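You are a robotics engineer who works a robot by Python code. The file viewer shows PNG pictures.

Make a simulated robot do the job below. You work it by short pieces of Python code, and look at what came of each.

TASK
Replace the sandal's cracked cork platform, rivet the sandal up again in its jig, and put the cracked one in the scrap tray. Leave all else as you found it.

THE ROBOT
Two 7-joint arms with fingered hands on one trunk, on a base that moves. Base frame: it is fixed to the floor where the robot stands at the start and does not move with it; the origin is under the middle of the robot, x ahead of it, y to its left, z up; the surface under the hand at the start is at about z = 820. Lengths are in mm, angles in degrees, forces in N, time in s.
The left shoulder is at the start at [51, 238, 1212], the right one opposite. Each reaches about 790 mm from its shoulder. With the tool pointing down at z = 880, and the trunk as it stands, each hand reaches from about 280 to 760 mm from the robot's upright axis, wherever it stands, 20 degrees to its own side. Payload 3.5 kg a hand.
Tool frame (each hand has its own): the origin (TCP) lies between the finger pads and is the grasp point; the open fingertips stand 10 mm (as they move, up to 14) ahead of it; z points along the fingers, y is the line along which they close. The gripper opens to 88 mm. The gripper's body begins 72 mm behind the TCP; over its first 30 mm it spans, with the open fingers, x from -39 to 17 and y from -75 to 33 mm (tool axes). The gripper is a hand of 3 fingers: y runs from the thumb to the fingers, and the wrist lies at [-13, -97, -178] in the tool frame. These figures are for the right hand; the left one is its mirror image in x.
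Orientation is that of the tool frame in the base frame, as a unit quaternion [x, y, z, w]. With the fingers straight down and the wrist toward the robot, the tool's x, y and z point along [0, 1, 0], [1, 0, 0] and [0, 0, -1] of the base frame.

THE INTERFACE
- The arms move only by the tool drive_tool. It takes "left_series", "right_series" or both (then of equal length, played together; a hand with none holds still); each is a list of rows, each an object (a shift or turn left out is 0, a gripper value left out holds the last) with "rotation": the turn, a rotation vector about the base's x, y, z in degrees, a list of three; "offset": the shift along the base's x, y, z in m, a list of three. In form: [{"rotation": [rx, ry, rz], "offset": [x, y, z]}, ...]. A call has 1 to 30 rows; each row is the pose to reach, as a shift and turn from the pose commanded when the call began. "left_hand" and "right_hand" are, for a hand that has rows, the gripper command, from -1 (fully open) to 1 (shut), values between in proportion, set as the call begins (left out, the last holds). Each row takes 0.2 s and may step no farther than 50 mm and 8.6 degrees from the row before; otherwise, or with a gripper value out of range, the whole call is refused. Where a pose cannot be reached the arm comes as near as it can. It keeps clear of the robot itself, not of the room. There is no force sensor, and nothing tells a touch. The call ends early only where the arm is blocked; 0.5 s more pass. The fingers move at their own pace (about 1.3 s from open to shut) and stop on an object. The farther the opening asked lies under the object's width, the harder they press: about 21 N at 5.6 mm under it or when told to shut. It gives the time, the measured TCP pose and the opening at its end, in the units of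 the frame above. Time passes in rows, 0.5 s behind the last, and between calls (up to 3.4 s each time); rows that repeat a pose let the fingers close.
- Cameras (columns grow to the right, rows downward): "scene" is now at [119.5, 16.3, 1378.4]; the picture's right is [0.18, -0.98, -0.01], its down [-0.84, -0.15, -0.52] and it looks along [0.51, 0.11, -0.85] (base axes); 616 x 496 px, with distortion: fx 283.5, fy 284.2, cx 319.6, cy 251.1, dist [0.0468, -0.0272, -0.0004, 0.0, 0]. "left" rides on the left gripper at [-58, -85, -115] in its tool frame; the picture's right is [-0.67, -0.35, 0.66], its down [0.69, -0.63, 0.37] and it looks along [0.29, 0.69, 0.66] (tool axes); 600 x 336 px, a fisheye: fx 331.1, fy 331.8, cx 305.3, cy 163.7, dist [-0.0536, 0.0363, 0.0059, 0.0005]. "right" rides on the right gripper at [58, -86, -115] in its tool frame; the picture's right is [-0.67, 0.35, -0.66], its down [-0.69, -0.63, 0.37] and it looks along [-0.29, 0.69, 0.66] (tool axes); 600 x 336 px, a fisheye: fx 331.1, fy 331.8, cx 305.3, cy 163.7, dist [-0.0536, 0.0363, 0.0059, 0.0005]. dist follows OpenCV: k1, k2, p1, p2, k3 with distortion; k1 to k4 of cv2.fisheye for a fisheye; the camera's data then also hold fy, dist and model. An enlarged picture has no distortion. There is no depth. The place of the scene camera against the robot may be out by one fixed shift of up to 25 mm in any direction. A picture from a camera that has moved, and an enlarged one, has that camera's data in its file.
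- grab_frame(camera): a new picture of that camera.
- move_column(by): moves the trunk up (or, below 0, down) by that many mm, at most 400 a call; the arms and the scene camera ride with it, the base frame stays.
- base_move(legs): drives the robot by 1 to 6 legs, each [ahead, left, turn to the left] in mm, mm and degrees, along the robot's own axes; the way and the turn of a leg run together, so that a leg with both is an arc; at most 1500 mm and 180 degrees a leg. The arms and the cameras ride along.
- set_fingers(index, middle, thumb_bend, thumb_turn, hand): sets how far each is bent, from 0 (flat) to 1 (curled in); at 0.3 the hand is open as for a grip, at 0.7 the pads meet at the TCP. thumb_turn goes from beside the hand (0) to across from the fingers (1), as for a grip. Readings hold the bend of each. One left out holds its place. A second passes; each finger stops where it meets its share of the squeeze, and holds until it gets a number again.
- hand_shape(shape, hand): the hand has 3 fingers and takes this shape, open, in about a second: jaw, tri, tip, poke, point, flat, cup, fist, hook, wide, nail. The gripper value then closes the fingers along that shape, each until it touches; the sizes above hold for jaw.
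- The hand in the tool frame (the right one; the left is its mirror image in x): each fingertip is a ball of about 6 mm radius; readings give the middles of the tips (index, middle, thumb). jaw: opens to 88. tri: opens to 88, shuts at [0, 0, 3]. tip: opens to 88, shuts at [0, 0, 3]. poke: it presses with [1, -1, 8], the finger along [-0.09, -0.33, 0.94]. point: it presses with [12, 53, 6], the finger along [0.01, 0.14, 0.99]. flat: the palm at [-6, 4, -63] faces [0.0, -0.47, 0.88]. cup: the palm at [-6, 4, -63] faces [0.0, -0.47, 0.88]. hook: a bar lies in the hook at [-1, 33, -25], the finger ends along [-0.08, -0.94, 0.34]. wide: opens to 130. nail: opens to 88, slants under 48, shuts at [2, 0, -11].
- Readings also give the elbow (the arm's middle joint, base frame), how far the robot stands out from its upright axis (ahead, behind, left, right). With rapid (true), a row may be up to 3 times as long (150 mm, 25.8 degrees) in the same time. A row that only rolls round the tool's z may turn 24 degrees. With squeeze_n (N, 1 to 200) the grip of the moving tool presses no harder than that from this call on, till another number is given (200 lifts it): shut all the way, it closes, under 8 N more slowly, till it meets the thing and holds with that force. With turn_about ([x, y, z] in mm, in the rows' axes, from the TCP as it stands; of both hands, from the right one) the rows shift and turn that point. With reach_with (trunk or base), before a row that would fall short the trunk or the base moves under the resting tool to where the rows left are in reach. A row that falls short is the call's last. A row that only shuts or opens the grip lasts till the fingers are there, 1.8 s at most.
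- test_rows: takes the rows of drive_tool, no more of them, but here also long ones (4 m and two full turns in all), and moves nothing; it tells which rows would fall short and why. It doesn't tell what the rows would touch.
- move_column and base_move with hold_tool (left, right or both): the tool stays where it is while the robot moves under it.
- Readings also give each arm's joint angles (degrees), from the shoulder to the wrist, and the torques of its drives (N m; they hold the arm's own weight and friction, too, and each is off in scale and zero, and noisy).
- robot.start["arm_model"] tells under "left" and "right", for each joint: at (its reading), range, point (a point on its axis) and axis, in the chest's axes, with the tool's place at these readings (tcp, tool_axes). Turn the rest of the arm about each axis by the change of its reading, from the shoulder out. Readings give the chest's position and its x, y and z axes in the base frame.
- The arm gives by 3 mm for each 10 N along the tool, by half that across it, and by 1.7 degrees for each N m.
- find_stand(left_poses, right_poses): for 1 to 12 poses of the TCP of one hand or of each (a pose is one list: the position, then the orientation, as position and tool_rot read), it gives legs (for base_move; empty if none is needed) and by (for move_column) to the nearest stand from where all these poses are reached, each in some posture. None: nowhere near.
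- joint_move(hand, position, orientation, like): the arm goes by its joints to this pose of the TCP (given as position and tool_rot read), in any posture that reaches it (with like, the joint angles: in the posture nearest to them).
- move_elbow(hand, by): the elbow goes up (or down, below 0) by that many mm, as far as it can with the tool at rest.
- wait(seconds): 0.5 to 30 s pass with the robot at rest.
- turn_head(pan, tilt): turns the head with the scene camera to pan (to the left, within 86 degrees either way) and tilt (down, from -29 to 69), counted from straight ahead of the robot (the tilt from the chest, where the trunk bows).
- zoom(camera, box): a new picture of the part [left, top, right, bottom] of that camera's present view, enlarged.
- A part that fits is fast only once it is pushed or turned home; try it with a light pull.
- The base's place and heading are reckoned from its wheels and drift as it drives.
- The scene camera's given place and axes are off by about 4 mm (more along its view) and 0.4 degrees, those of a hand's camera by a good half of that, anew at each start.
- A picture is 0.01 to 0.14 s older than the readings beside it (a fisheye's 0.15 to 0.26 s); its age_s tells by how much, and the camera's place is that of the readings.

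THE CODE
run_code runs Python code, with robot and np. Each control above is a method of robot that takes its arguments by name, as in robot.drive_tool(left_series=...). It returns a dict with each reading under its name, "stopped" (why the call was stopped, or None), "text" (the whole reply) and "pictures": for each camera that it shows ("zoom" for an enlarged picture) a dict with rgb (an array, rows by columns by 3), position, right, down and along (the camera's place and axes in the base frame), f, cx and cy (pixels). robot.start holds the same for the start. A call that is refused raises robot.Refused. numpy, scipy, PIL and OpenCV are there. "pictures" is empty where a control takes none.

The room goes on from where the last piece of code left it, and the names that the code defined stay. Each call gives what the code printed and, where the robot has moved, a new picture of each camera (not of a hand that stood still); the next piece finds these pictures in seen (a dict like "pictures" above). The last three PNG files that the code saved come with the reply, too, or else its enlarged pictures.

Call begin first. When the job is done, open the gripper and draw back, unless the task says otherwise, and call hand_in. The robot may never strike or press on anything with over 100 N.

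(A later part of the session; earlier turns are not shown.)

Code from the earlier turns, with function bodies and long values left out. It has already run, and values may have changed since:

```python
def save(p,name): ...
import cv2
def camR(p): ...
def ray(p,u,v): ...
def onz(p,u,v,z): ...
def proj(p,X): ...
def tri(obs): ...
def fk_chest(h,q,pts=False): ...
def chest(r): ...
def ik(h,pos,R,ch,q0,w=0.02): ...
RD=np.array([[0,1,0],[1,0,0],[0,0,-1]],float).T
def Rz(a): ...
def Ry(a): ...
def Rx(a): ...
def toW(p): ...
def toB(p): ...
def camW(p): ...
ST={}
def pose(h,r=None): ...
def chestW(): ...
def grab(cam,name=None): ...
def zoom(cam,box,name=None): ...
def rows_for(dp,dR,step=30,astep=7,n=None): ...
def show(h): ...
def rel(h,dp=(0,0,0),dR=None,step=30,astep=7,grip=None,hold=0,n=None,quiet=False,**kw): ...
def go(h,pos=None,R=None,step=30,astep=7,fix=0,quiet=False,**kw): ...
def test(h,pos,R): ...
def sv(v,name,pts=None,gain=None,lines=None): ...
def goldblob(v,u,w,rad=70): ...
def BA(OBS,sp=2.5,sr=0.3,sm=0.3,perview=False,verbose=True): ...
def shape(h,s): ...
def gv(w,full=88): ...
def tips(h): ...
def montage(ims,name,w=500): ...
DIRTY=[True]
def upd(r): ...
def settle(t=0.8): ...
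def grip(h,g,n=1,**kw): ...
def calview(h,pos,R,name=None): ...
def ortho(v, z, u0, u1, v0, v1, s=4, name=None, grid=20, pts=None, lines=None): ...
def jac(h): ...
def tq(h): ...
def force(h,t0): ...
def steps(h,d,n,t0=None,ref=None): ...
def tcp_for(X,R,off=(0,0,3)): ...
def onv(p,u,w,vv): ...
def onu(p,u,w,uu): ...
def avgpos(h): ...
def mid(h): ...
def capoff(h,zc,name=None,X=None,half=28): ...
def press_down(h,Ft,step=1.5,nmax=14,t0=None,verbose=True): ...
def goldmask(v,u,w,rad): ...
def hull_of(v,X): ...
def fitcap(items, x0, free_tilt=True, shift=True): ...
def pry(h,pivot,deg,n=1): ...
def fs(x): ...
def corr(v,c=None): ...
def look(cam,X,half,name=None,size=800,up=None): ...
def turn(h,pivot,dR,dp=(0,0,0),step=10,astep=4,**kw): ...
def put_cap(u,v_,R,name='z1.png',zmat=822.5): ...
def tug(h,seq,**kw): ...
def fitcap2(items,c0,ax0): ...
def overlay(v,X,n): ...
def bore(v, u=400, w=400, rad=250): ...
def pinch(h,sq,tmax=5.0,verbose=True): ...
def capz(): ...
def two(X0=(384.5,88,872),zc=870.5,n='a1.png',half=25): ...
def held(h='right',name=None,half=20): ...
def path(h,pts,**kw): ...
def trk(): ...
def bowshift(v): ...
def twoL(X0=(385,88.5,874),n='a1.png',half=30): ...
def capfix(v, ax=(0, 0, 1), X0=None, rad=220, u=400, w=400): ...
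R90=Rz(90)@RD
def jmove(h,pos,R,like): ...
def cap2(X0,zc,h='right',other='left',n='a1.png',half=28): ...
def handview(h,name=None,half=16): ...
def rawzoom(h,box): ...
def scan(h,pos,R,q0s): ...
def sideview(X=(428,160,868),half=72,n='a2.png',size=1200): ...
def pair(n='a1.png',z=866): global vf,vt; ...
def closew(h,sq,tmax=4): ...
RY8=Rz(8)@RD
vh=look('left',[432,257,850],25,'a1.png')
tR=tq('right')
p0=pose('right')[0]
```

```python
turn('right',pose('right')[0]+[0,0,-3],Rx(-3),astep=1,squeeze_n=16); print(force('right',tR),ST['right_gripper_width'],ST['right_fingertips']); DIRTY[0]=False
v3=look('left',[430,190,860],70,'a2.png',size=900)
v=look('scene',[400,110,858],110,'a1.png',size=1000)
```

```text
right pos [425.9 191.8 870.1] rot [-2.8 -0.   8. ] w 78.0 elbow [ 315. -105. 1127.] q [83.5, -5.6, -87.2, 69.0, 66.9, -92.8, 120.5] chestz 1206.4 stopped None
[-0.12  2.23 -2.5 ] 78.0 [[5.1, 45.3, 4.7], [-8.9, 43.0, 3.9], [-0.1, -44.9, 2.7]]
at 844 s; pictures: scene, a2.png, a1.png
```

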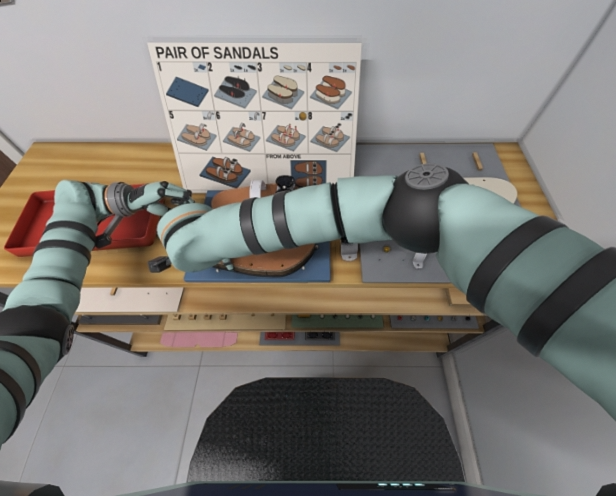

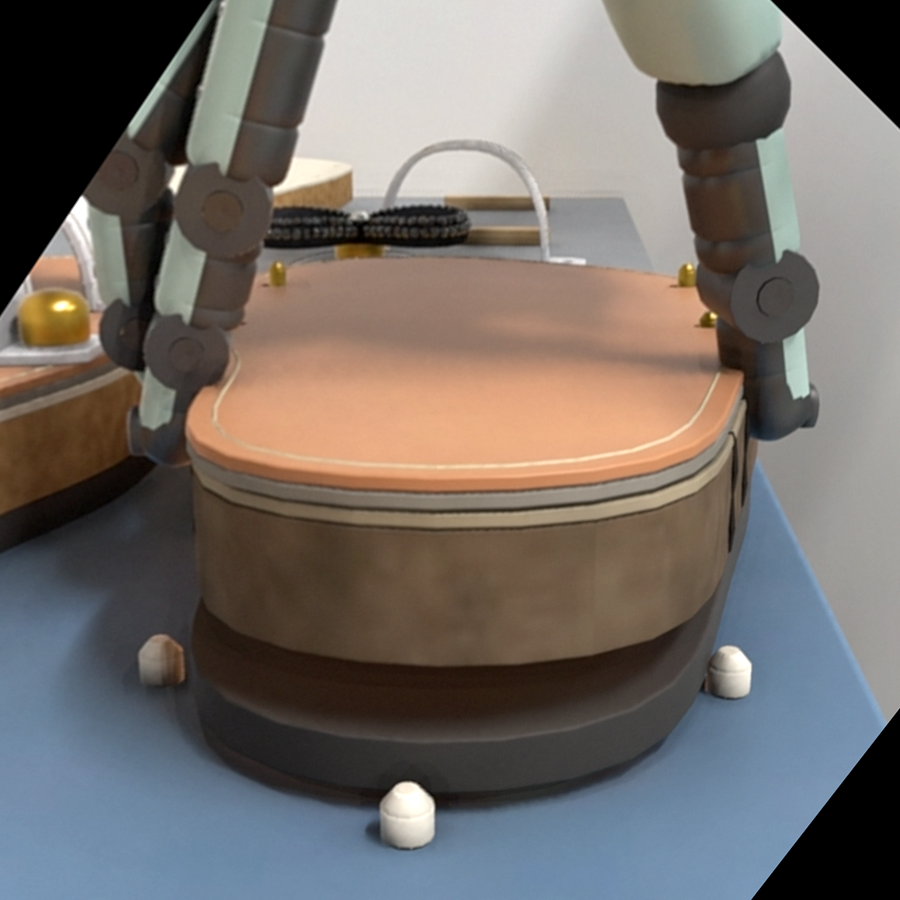

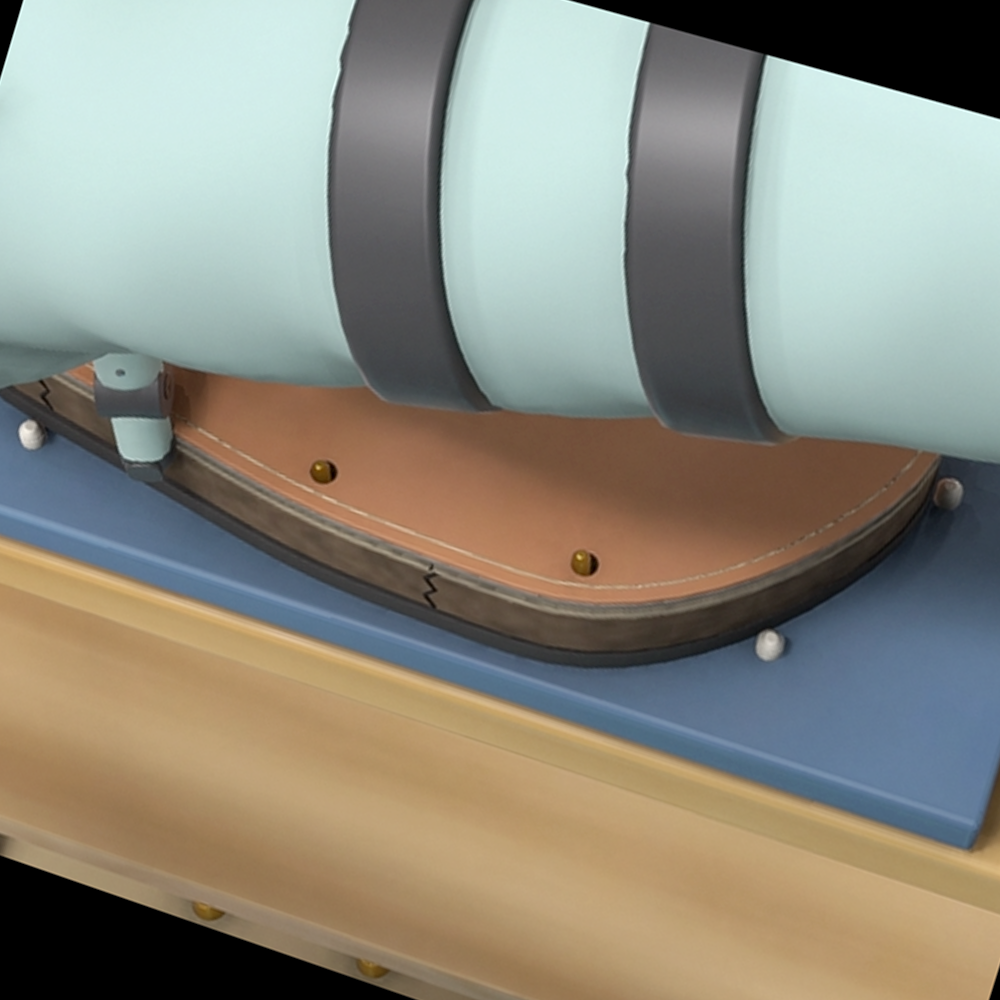

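```python
turn('right',pose('right')[0]+[0,0,-3],Rx(-6),astep=2); print(force('right',tR),ST['right_gripper_width'],ST['right_fingertips']); DIRTY[0]=False
v3=look('left',[430,190,860],70,'a2.png',size=900)
v=look('scene',[400,110,858],110,'a1.png',size=1000)
```

```text
right pos [425.9 191.9 869.8] rot [-8.6  0.8  7.9] w 77.7 elbow [ 303.  -87. 1132.] q [84.7, -9.8, -87.0, 62.5, 71.0, -96.8, 116.9] chestz 1206.4 stopped None
[-0.69  1.   -0.22] 77.7 [[4.7, 43.3, 3.0], [-7.5, 43.1, 3.4], [-0.1, -44.9, 2.7]]
at 845 s; pictures: scene, right, a2.png, a1.png
```

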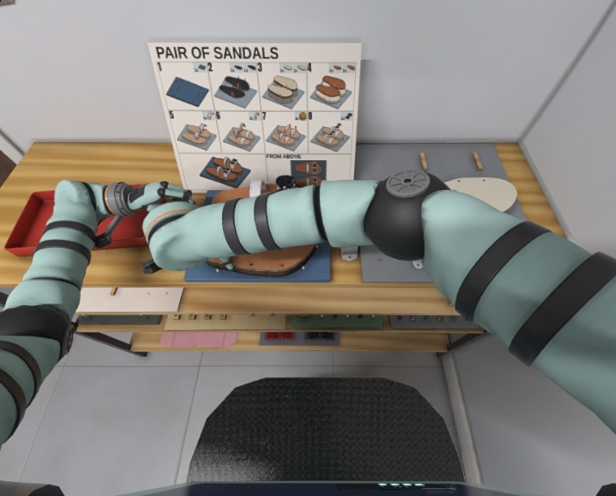

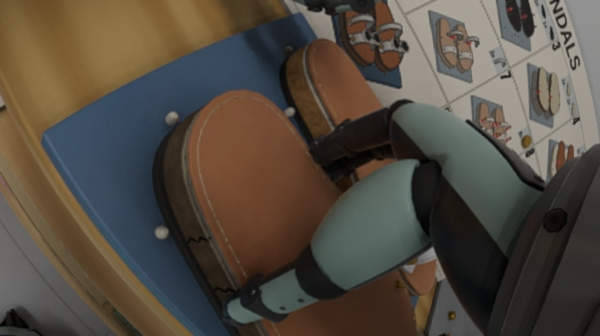

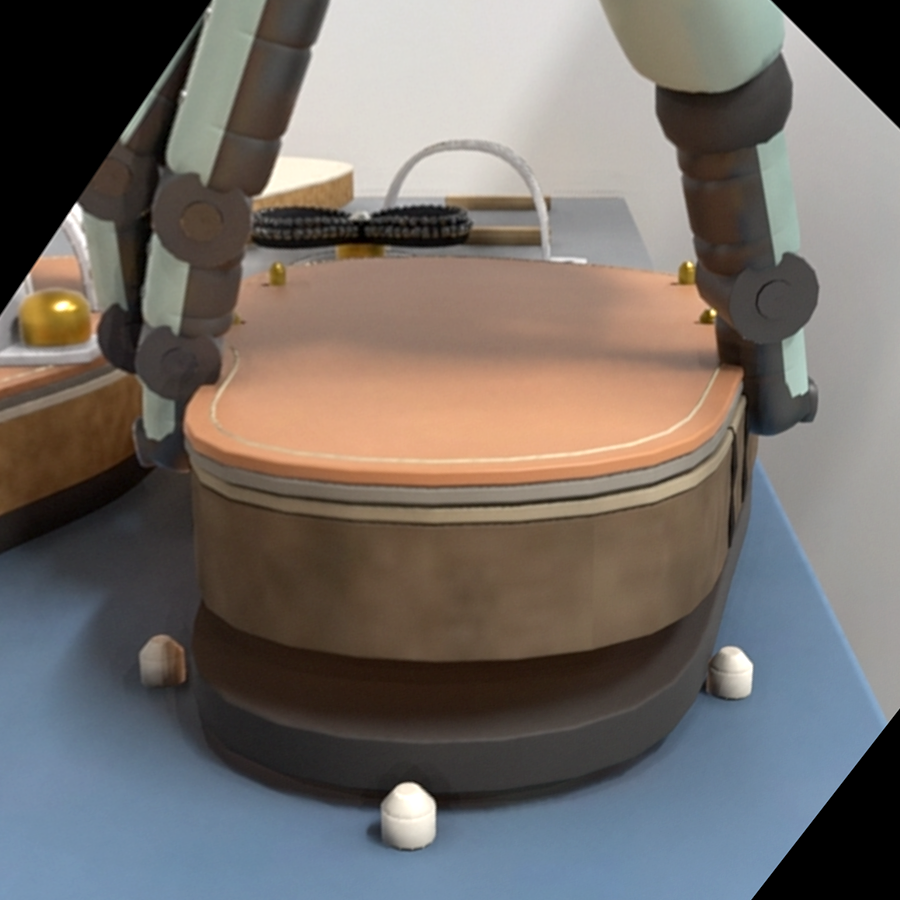

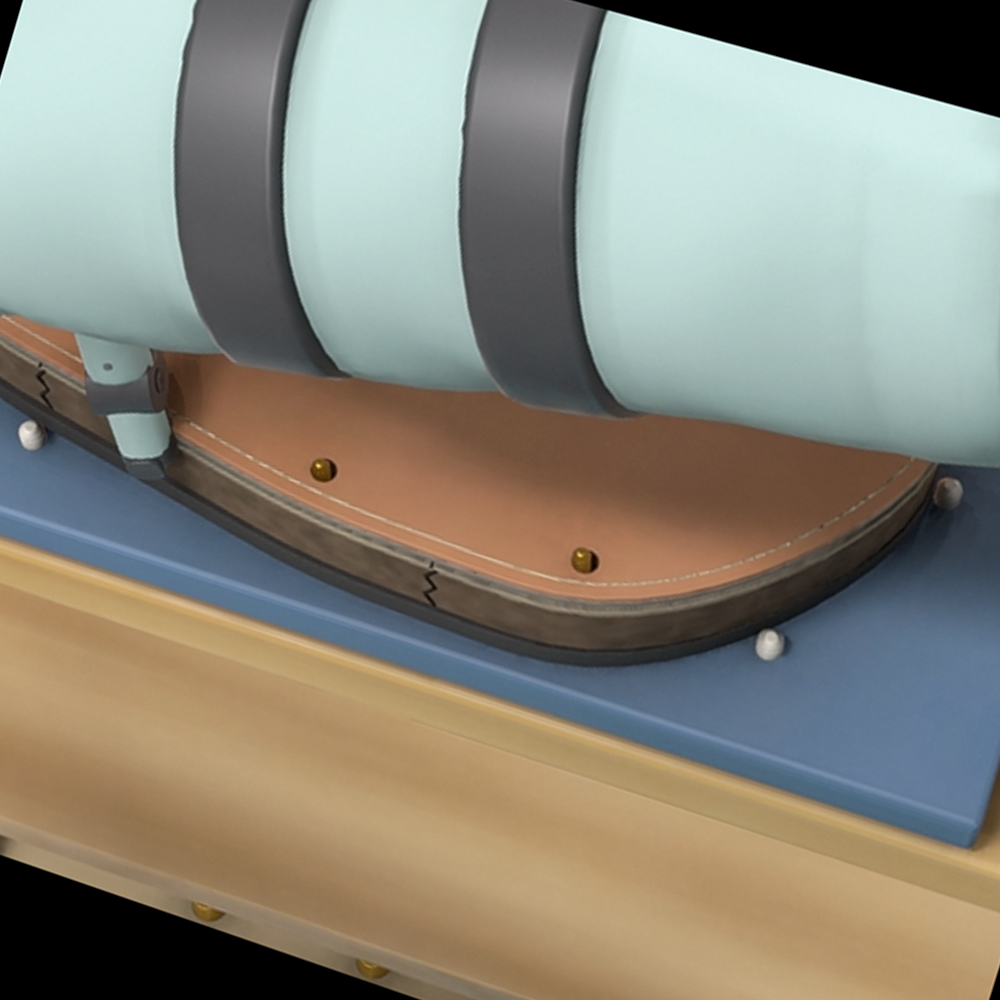

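```python
turn('right',pose('right')[0]+[0,0,-3],Rx(8.6),dp=(0,0,-5),astep=3,step=2)
t=press_down('right',1.5,step=1.5,nmax=6,t0=tR)
grip('right',gv(94,130),squeeze_n=20)
rel('right',(0,0,45),step=10,quiet=True)
go('right',(430,60,950),Rz(30)@RD,step=30,quiet=True)
go('right',(430,-60,960),R90,step=30)
vs=look('scene',[480,450,830],260,size=1000)
im=ortho(vs,820,340,700,240,740,s=2.2,name='a1.png',grid=20)
v3=look('left',[430,190,860],70,'a2.png',size=900)
```

```text
right pos [426.6 190.7 866. ] rot [-0.2 -0.1  8.1] w 77.2 elbow [ 316. -115. 1120.] q [82.1, -4.2, -87.2, 70.8, 64.2, -90.4, 121.3] chestz 1206.4 stopped None
  right 0 [426.2 190.7 865.2] [-1.   2.7  1.2]
  right 1 [426.2 191.9 863.3] [-1.5  2.5  2.4]
grip -0.446 w 91.6 [0.29, 0.28, 0.37, 0.97] [[4.8, 50.2, 2.4], [-9.5, 53.2, 2.1], [0.1, -53.7, 0.3]] [426.9 190.4 863.3]
right pos [430.8 -60.9 957.3] rot [-0.   0.2 90.1] w 91.2 elbow [ 304. -403. 1208.] q [80.7, 55.3, -82.9, 105.5, 118.8, -49.8, -20.5] chestz 1206.3 stopped None
at 857 s; pictures: scene, right, a1.png, a2.png
```

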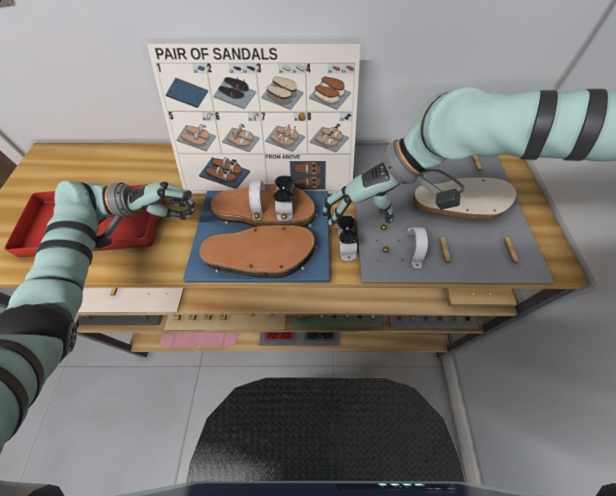

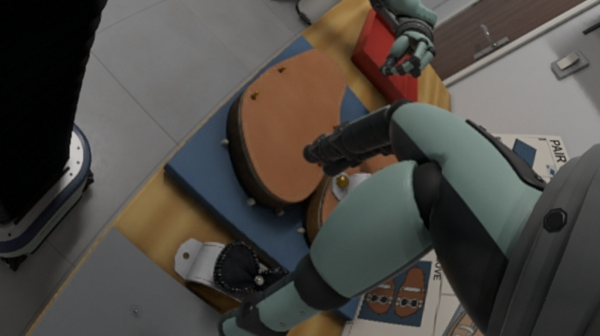

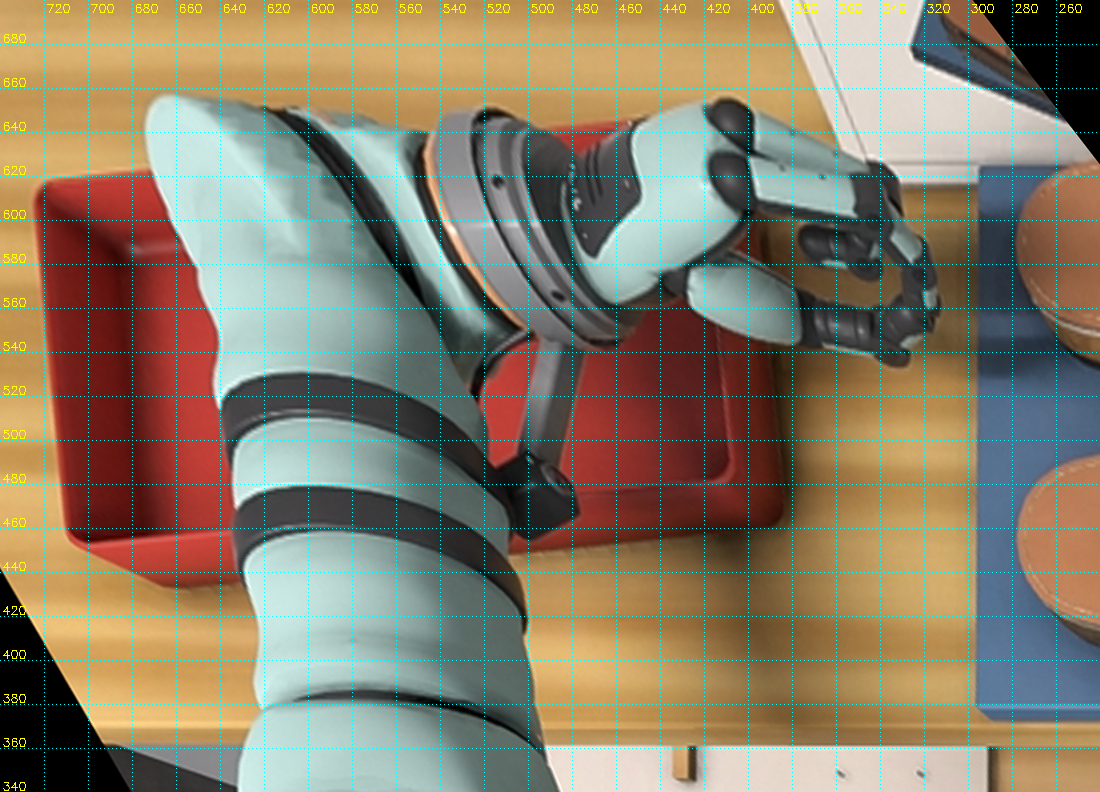

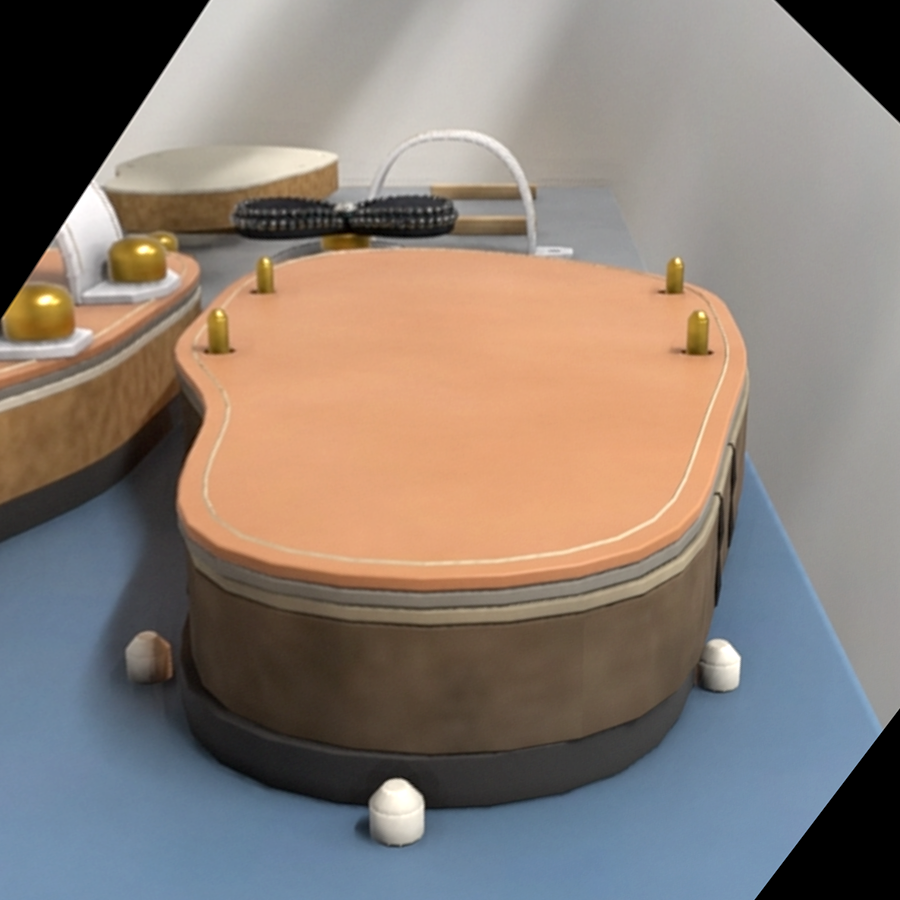

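```python
vn=look('scene',[578,-335,853],140,size=1100)
s=4; im=ortho(vn,852.8,505,650,-470,-200,s=s)
hsv=cv2.cvtColor(cv2.GaussianBlur(im,(0,0),1),cv2.COLOR_RGB2HSV).astype(int)
print(hsv[290,500],hsv[100,500],hsv[20,300],hsv[540,500],hsv[560,100])
imf=cv2.GaussianBlur(im,(0,0),1).astype(int)
mk=((imf[...,0]-imf[...,2]>10)&(hsv[...,1]<75)&(hsv[...,2]>110)).astype(np.uint8)
mk=cv2.morphologyEx(mk,cv2.MORPH_OPEN,np.ones((7,7)))
cs,_=cv2.findContours(mk,cv2.RETR_EXTERNAL,cv2.CHAIN_APPROX_NONE); c=max(cs,key=cv2.contourArea); M=cv2.moments(c)
COMn=np.array([650-M['m01']/M['m00']/s,-200-M['m10']/M['m00']/s]); print('centroid',COMn,'area cm2',M['m00']/s/s/100)
OUT=np.c_[650-c[:,0,1]/s,-200-c[:,0,0]/s]
ortho(vn,852.8,505,650,-470,-200,s=s,name='a1.png',grid=10,lines=[OUT],pts=[COMn])
print(ST['stands out'],ST['trunk travel left (down, up)'])
```

```text
[ 21  32 136] [30  8 68] [108  12 109] [ 16 150 100] [135   5 100]
centroid [ 577.96 -376.84] area cm2 127.5884375
[540.0, 264.0, 513.0, 471.0] [-283.0, 172.0]
at 857 s; pictures: a1.png
```

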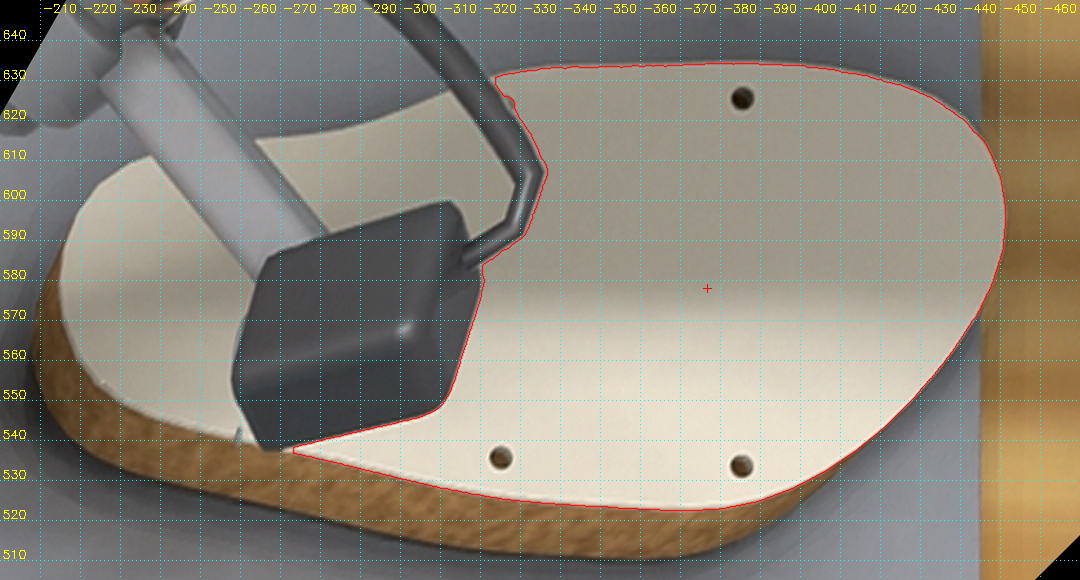

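```python
vs=look('scene',[432,140,863],140,size=1100)
im=ortho(vs,863.5,365,493,10,270,s=s)
hsv=cv2.cvtColor(cv2.GaussianBlur(im,(0,0),1),cv2.COLOR_RGB2HSV).astype(int)
mk=((hsv[...,0]<16)&(hsv[...,1]>85)&(hsv[...,2]>105)).astype(np.uint8)
mk=cv2.morphologyEx(mk,cv2.MORPH_CLOSE,np.ones((7,7))); mk=cv2.morphologyEx(mk,cv2.MORPH_OPEN,np.ones((9,9)))
cs,_=cv2.findContours(mk,cv2.RETR_EXTERNAL,cv2.CHAIN_APPROX_NONE); c=max(cs,key=cv2.contourArea); M=cv2.moments(c)
COMo=np.array([493-M['m01']/M['m00']/s,270-M['m10']/M['m00']/s]); print('centroid',COMo,'area cm2',M['m00']/s/s/100)
OUT=np.c_[493-c[:,0,1]/s,270-c[:,0,0]/s]
ortho(vs,863.5,365,493,10,270,s=s,name='a1.png',grid=10,lines=[OUT],pts=[COMo])
print(OUT[:,1].min(),OUT[:,1].max())
```

```text
centroid [431.44 132.7 ] area cm2 202.8365625
21.25 255.75
at 857 s; pictures: a1.png
```

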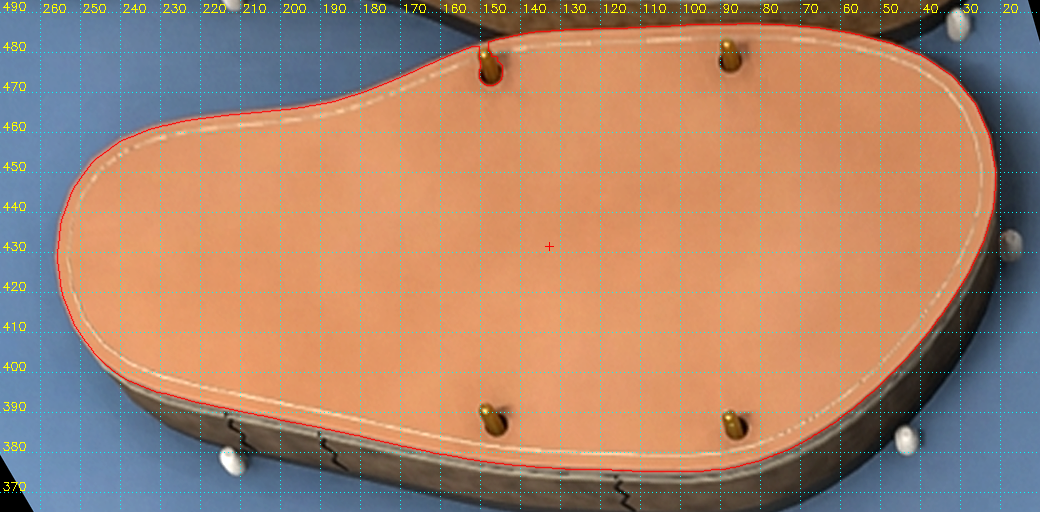

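```python
go('right',(470,-100,950),Rz(30)@RD,step=30,astep=7.5)
r=upd(robot.move_elbow(hand='right',by=-150)); show('right')
go('right',(520,-190,935),RD,step=30,astep=7.5)
r=upd(robot.move_elbow(hand='right',by=-80)); show('right')
if toW(ST['right_elbow'])[1]>-420:
    go('right',(560,-270,915),RD,step=25)
if toW(ST['right_elbow'])[1]>-440:
    go('right',(579,-338,900),RD,step=25)
grip('right',gv(122,130))
```

```text
right pos [468.2 -99.8 951. ] rot [-0.2  0.1 29.6] w 91.4 elbow [ 297. -417. 1218.] q [81.5, 59.1, -87.3, 117.7, 64.1, -59.4, 79.7] chestz 1206.0 stopped None
right pos [467.8 -99.8 951.1] rot [-0.   0.2 29.8] w 91.8 elbow [ 257. -408. 1071.] q [48.2, 45.8, -45.1, 116.7, 69.6, -89.1, 63.9] chestz 1206.6 stopped None
right pos [ 522.7 -188.6  935.1] rot [-0.1 -0.1 -0.1] w 91.8 elbow [ 242. -423. 1070.] q [45.4, 48.9, -41.8, 109.3, 62.7, -95.8, 84.9] chestz 1206.6 stopped None
right pos [ 522.8 -187.9  935.1] rot [-0.1  0.1 -0.1] w 91.8 elbow [ 218. -362.  995.] q [34.5, 30.9, -21.1, 108.5, 56.5, -109.6, 71.6] chestz 1207.7 stopped None
right pos [ 559.6 -272.1  913. ] rot [-0.1 -0.1 -0.1] w 91.8 elbow [ 208. -399. 1012.] q [33.3, 38.0, -16.5, 97.0, 56.8, -92.8, 55.2] chestz 1206.6 stopped None
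right pos [ 578.2 -337.6  901.5] rot [0.1 0.1 0.4] w 91.8 elbow [ 206. -420. 1023.] q [33.1, 42.3, -13.2, 87.0, 60.4, -82.9, 41.8] chestz 1206.6 stopped None
grip -0.877 w 122.6 [0.17, 0.19, 0.0, 1.0] [[5.7, 66.2, -9.1], [-10.1, 66.1, -7.7], [-0.3, -67.0, -11.0]] [ 578.3 -337.9  901.8]
at 867 s; pictures: scene, right
```

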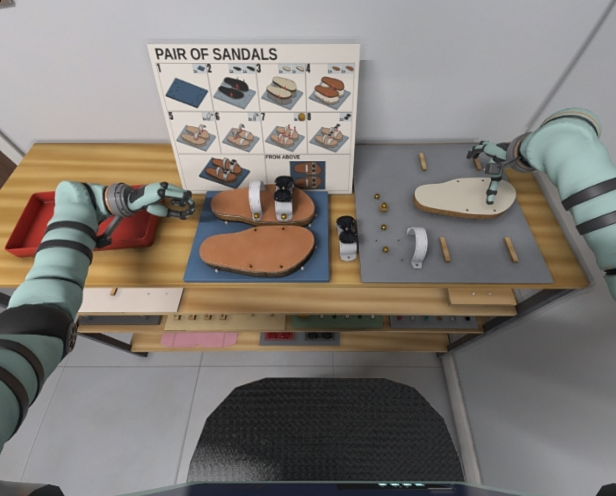

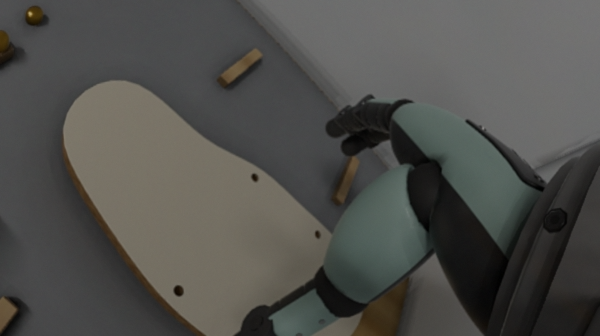

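```python
def darkblob(v,X,rad=25):
    c=proj(v,X)[0]; im=cv2.cvtColor(np.asarray(v['rgb']).astype(np.uint8),cv2.COLOR_RGB2GRAY).astype(float)
    yy,xx=np.mgrid[:im.shape[0],:im.shape[1]]; m=((xx-c[0])**2+(yy-c[1])**2<rad**2)
    bg=np.percentile(im[m],80); lo=np.percentile(im[m],2); k=(m&(im<bg-0.35*(bg-lo))).astype(np.uint8)
    cs,_=cv2.findContours(k,cv2.RETR_EXTERNAL,cv2.CHAIN_APPROX_NONE); h=cv2.convexHull(max(cs,key=cv2.contourArea)); M=cv2.moments(h)
    return M['m10']/M['m00'],M['m01']/M['m00']
v=look('right',[580,-345,852.8],70)
HN={}
for k,X in dict(RF=(623.5,-325,852.8),RN=(535.3,-325,852.8),FF=(625.4,-385,852.8)).items():
    g=darkblob(v,X,38); HN[k]=onz(v,*g,852.8); print(k,HN[k])
sv(v,'a1.png',pts=list(HN.values()))
Cn=(HN['RF']+HN['RN'])/2+[0,-14.2,0]; print(Cn)
go('right',(Cn[0],Cn[1]+1,862),RD,step=15,fix=1)
go('right',(Cn[0],Cn[1]+1,843.5),RD,step=6,fix=1); print(tips('right'))
v2=look('scene',[580,-338,850],130,'a2.png',size=1000)
```

```text
RF [ 623.38 -324.97  852.8 ]
RN [ 535.36 -324.9   852.8 ]
FF [ 625.23 -384.93  852.8 ]
[ 579.37 -339.13  852.8 ]
right pos [ 579.1 -338.   862.3] rot [-0.1  0.1  0. ] w 122.7 elbow [ 203. -410. 1013.] q [31.7, 40.0, -14.8, 82.3, 55.5, -75.8, 38.5] chestz 1206.6 stopped None
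right pos [ 579.3 -336.4  842.5] rot [-0.1  0.1  0. ] w 122.7 elbow [ 197. -404. 1007.] q [30.9, 38.9, -15.6, 80.4, 53.4, -72.6, 37.1] chestz 1206.6 stopped None
[[ 645.55 -330.63  851.52]
 [ 645.45 -346.43  850.14]
 [ 512.36 -336.65  853.58]]
at 871 s; pictures: scene, right, a1.png, a2.png
```

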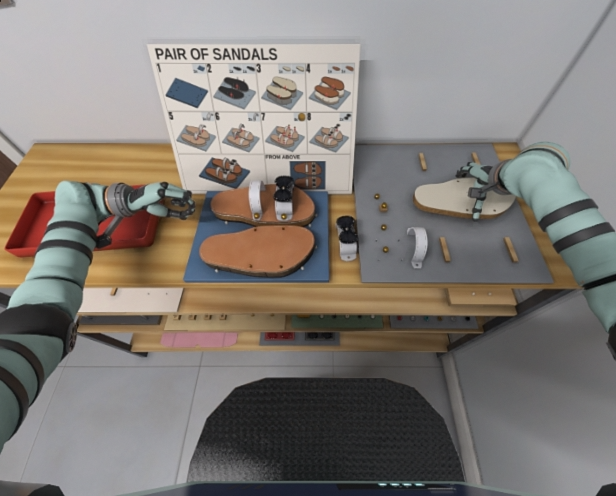

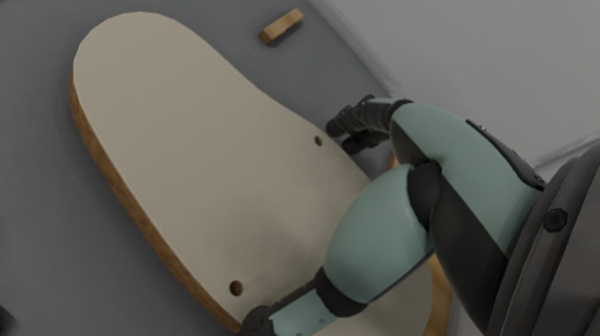

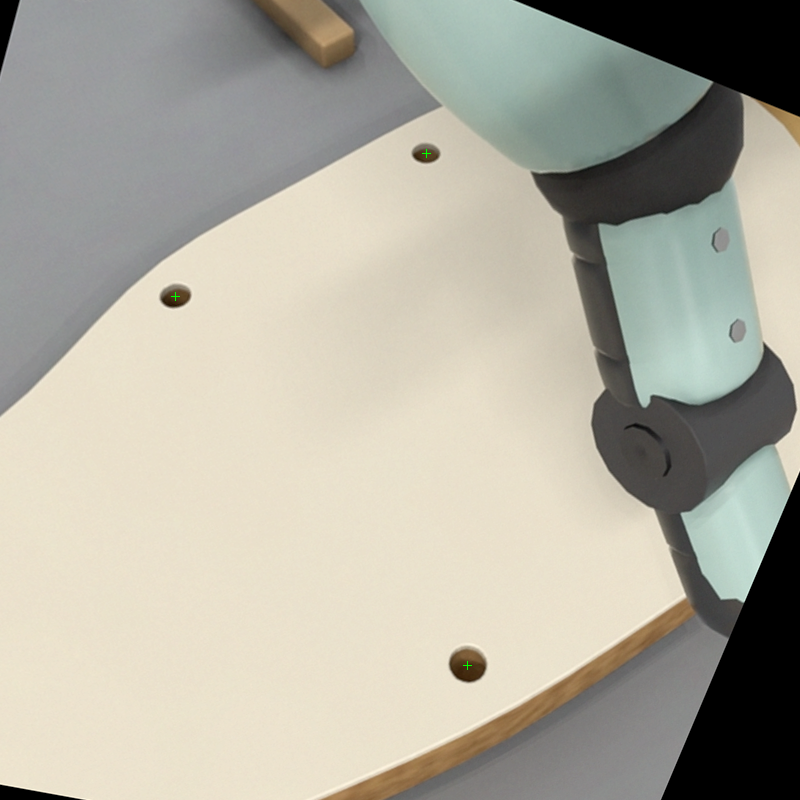

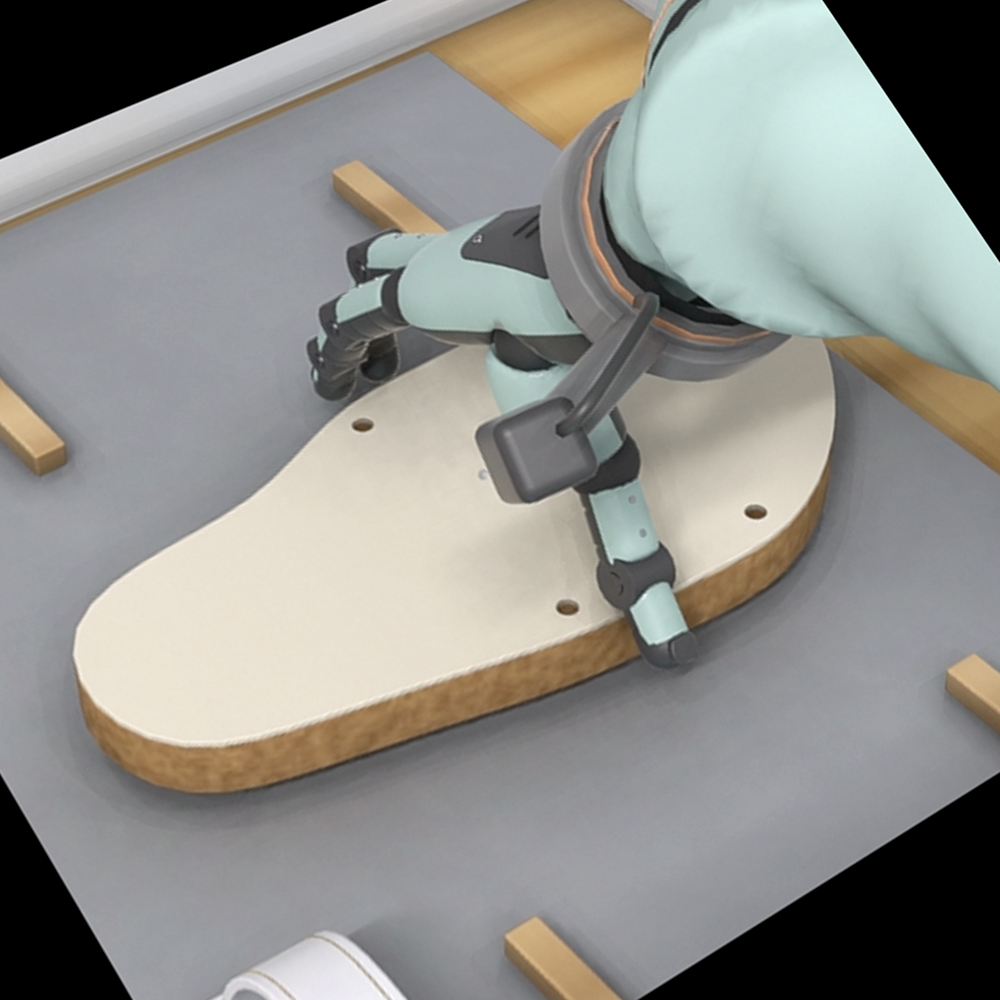

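```python
import inspect
show('right'); show('left')
print({k:v for k,v in ST.items() if k in ('time',)})
print(list(ST.keys()))
```

```text
right pos [ 579.3 -336.4  842.5] rot [-0.1  0.1  0. ] w 122.7 elbow [ 197. -404. 1007.] q [30.9, 38.9, -15.6, 80.4, 53.4, -72.6, 37.1] chestz 1206.6 stopped None
left pos [490.3 260.8 907.6] rot [-43.  -36.1 -73.9] w 0.0 elbow [212. 380. 998.] q [33.1, 30.8, 6.0, 50.1, 155.1, -121.1, -46.4] chestz 1206.6 stopped None
{'time': 871.4}
['stopped', 'text', 'time', 'left_position', 'left_tool_rot', 'left_gripper_width', 'left_shape', 'left_bend', 'left_fingertips', 'left_joint angles', 'left_joint torques', 'left_elbow', 'right_position', 'right_tool_rot', 'right_gripper_width', 'right_shape', 'right_bend', 'right_fingertips', 'right_joint angles', 'right_joint torques', 'right_elbow', 'trunk travel left (down, up)', 'robot x, y, heading', 'stands out', 'chest position', 'chest axes', 'head pan, tilt', "left joints allow a turn about the tool's z of", "right joints allow a turn about the tool's z of", 'right hand out of reach, approached as far as the arm can']
at 871 s; pictures: none, as the robot has not moved
```

```python
from PIL import Image
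for c in ('scene','left','right'):
    r=robot.grab_frame(camera=c)
    p=r['pictures'][c]
    im=Image.fromarray(p['rgb']); im=im.resize((im.width*2,im.height*2),Image.LANCZOS); im.save(f'v_{c}.png')
```

```text
at 871 s; pictures: v_scene.png, v_left.png, v_right.png
```

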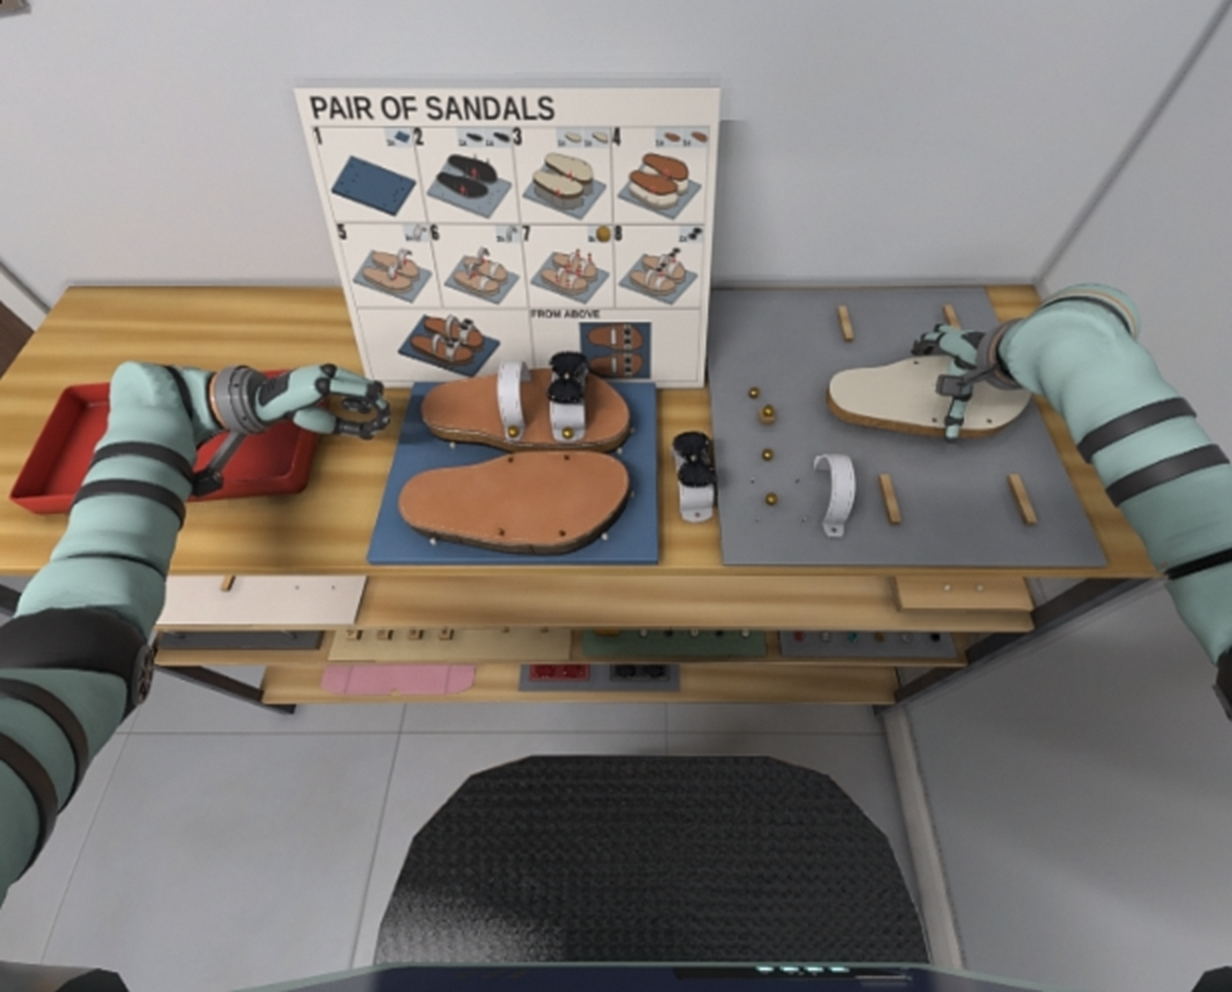

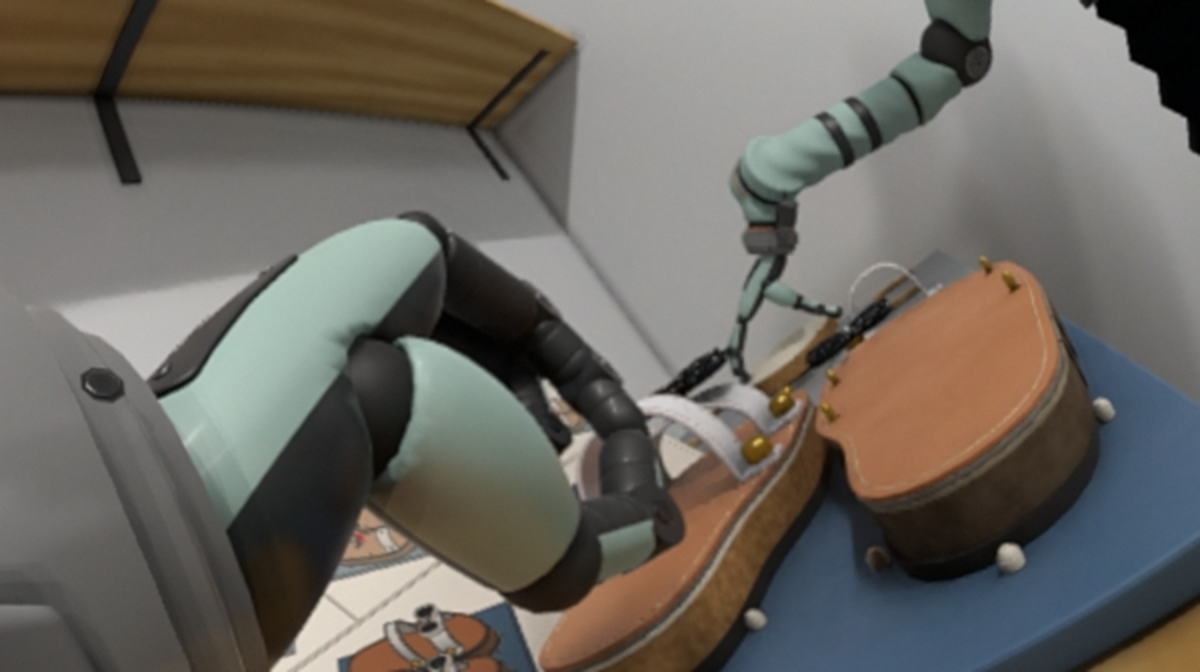

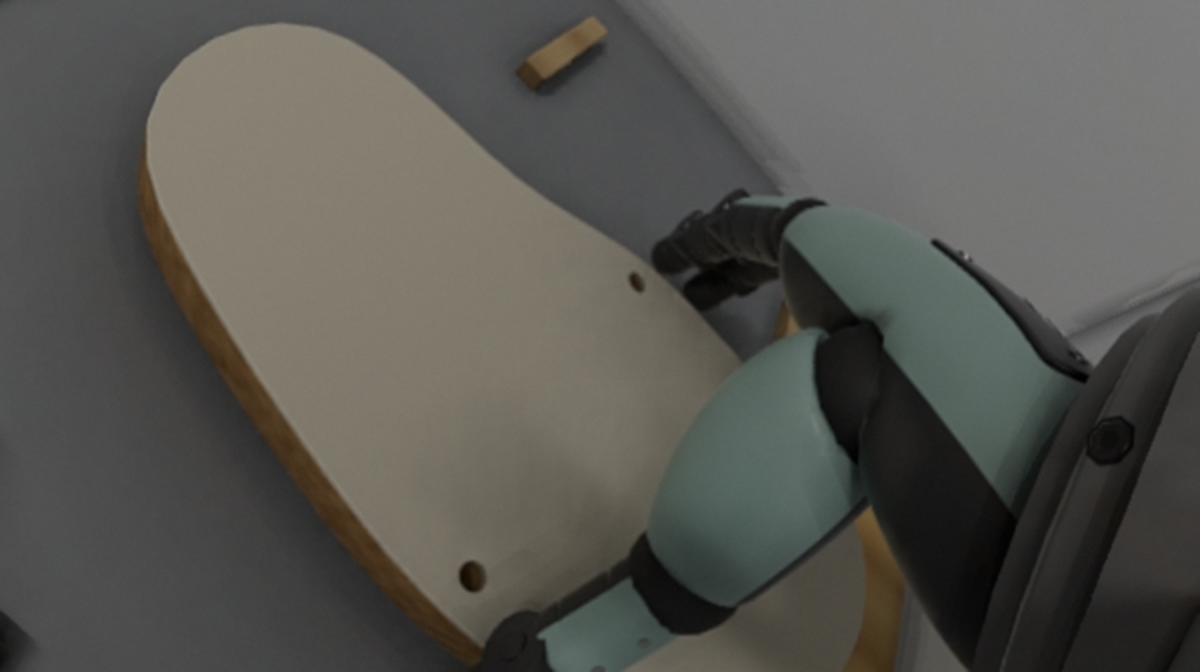

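```python
go('right',(579.3,-338.2,842.5),RD,fix=1)
print(tips('right').round(1))
closew('right',6)
print(tips('right').round(1), ST['right_bend'])
v=look('right',(600,-320,850),70,'a1.png')
v=look('left',(579,-338,850),100,'a2.png')
v=look('scene',(579,-338,850),140,'a3.png')
```

```text
right pos [ 577.5 -338.5  842.1] rot [0.  0.3 0. ] w 122.7 elbow [ 198. -406. 1007.] q [30.7, 39.1, -15.4, 80.5, 53.7, -72.6, 36.9] chestz 1206.6 stopped None
[[ 643.7 -332.8  850.9]
 [ 643.6 -348.6  849.5]
 [ 510.5 -338.8  853.4]]
close [110.7, 108.3, 108.3] [[4.9, 59.3, -2.7], [-9.3, 59.0, -2.3], [-0.4, -61.2, -5.0]]
[[ 636.8 -333.6  845.8]
 [ 636.5 -347.8  845.4]
 [ 516.3 -338.9  848.7]] [0.24, 0.24, 0.0, 1.0]
at 874 s; pictures: scene, right, a1.png, a2.png, a3.png
```

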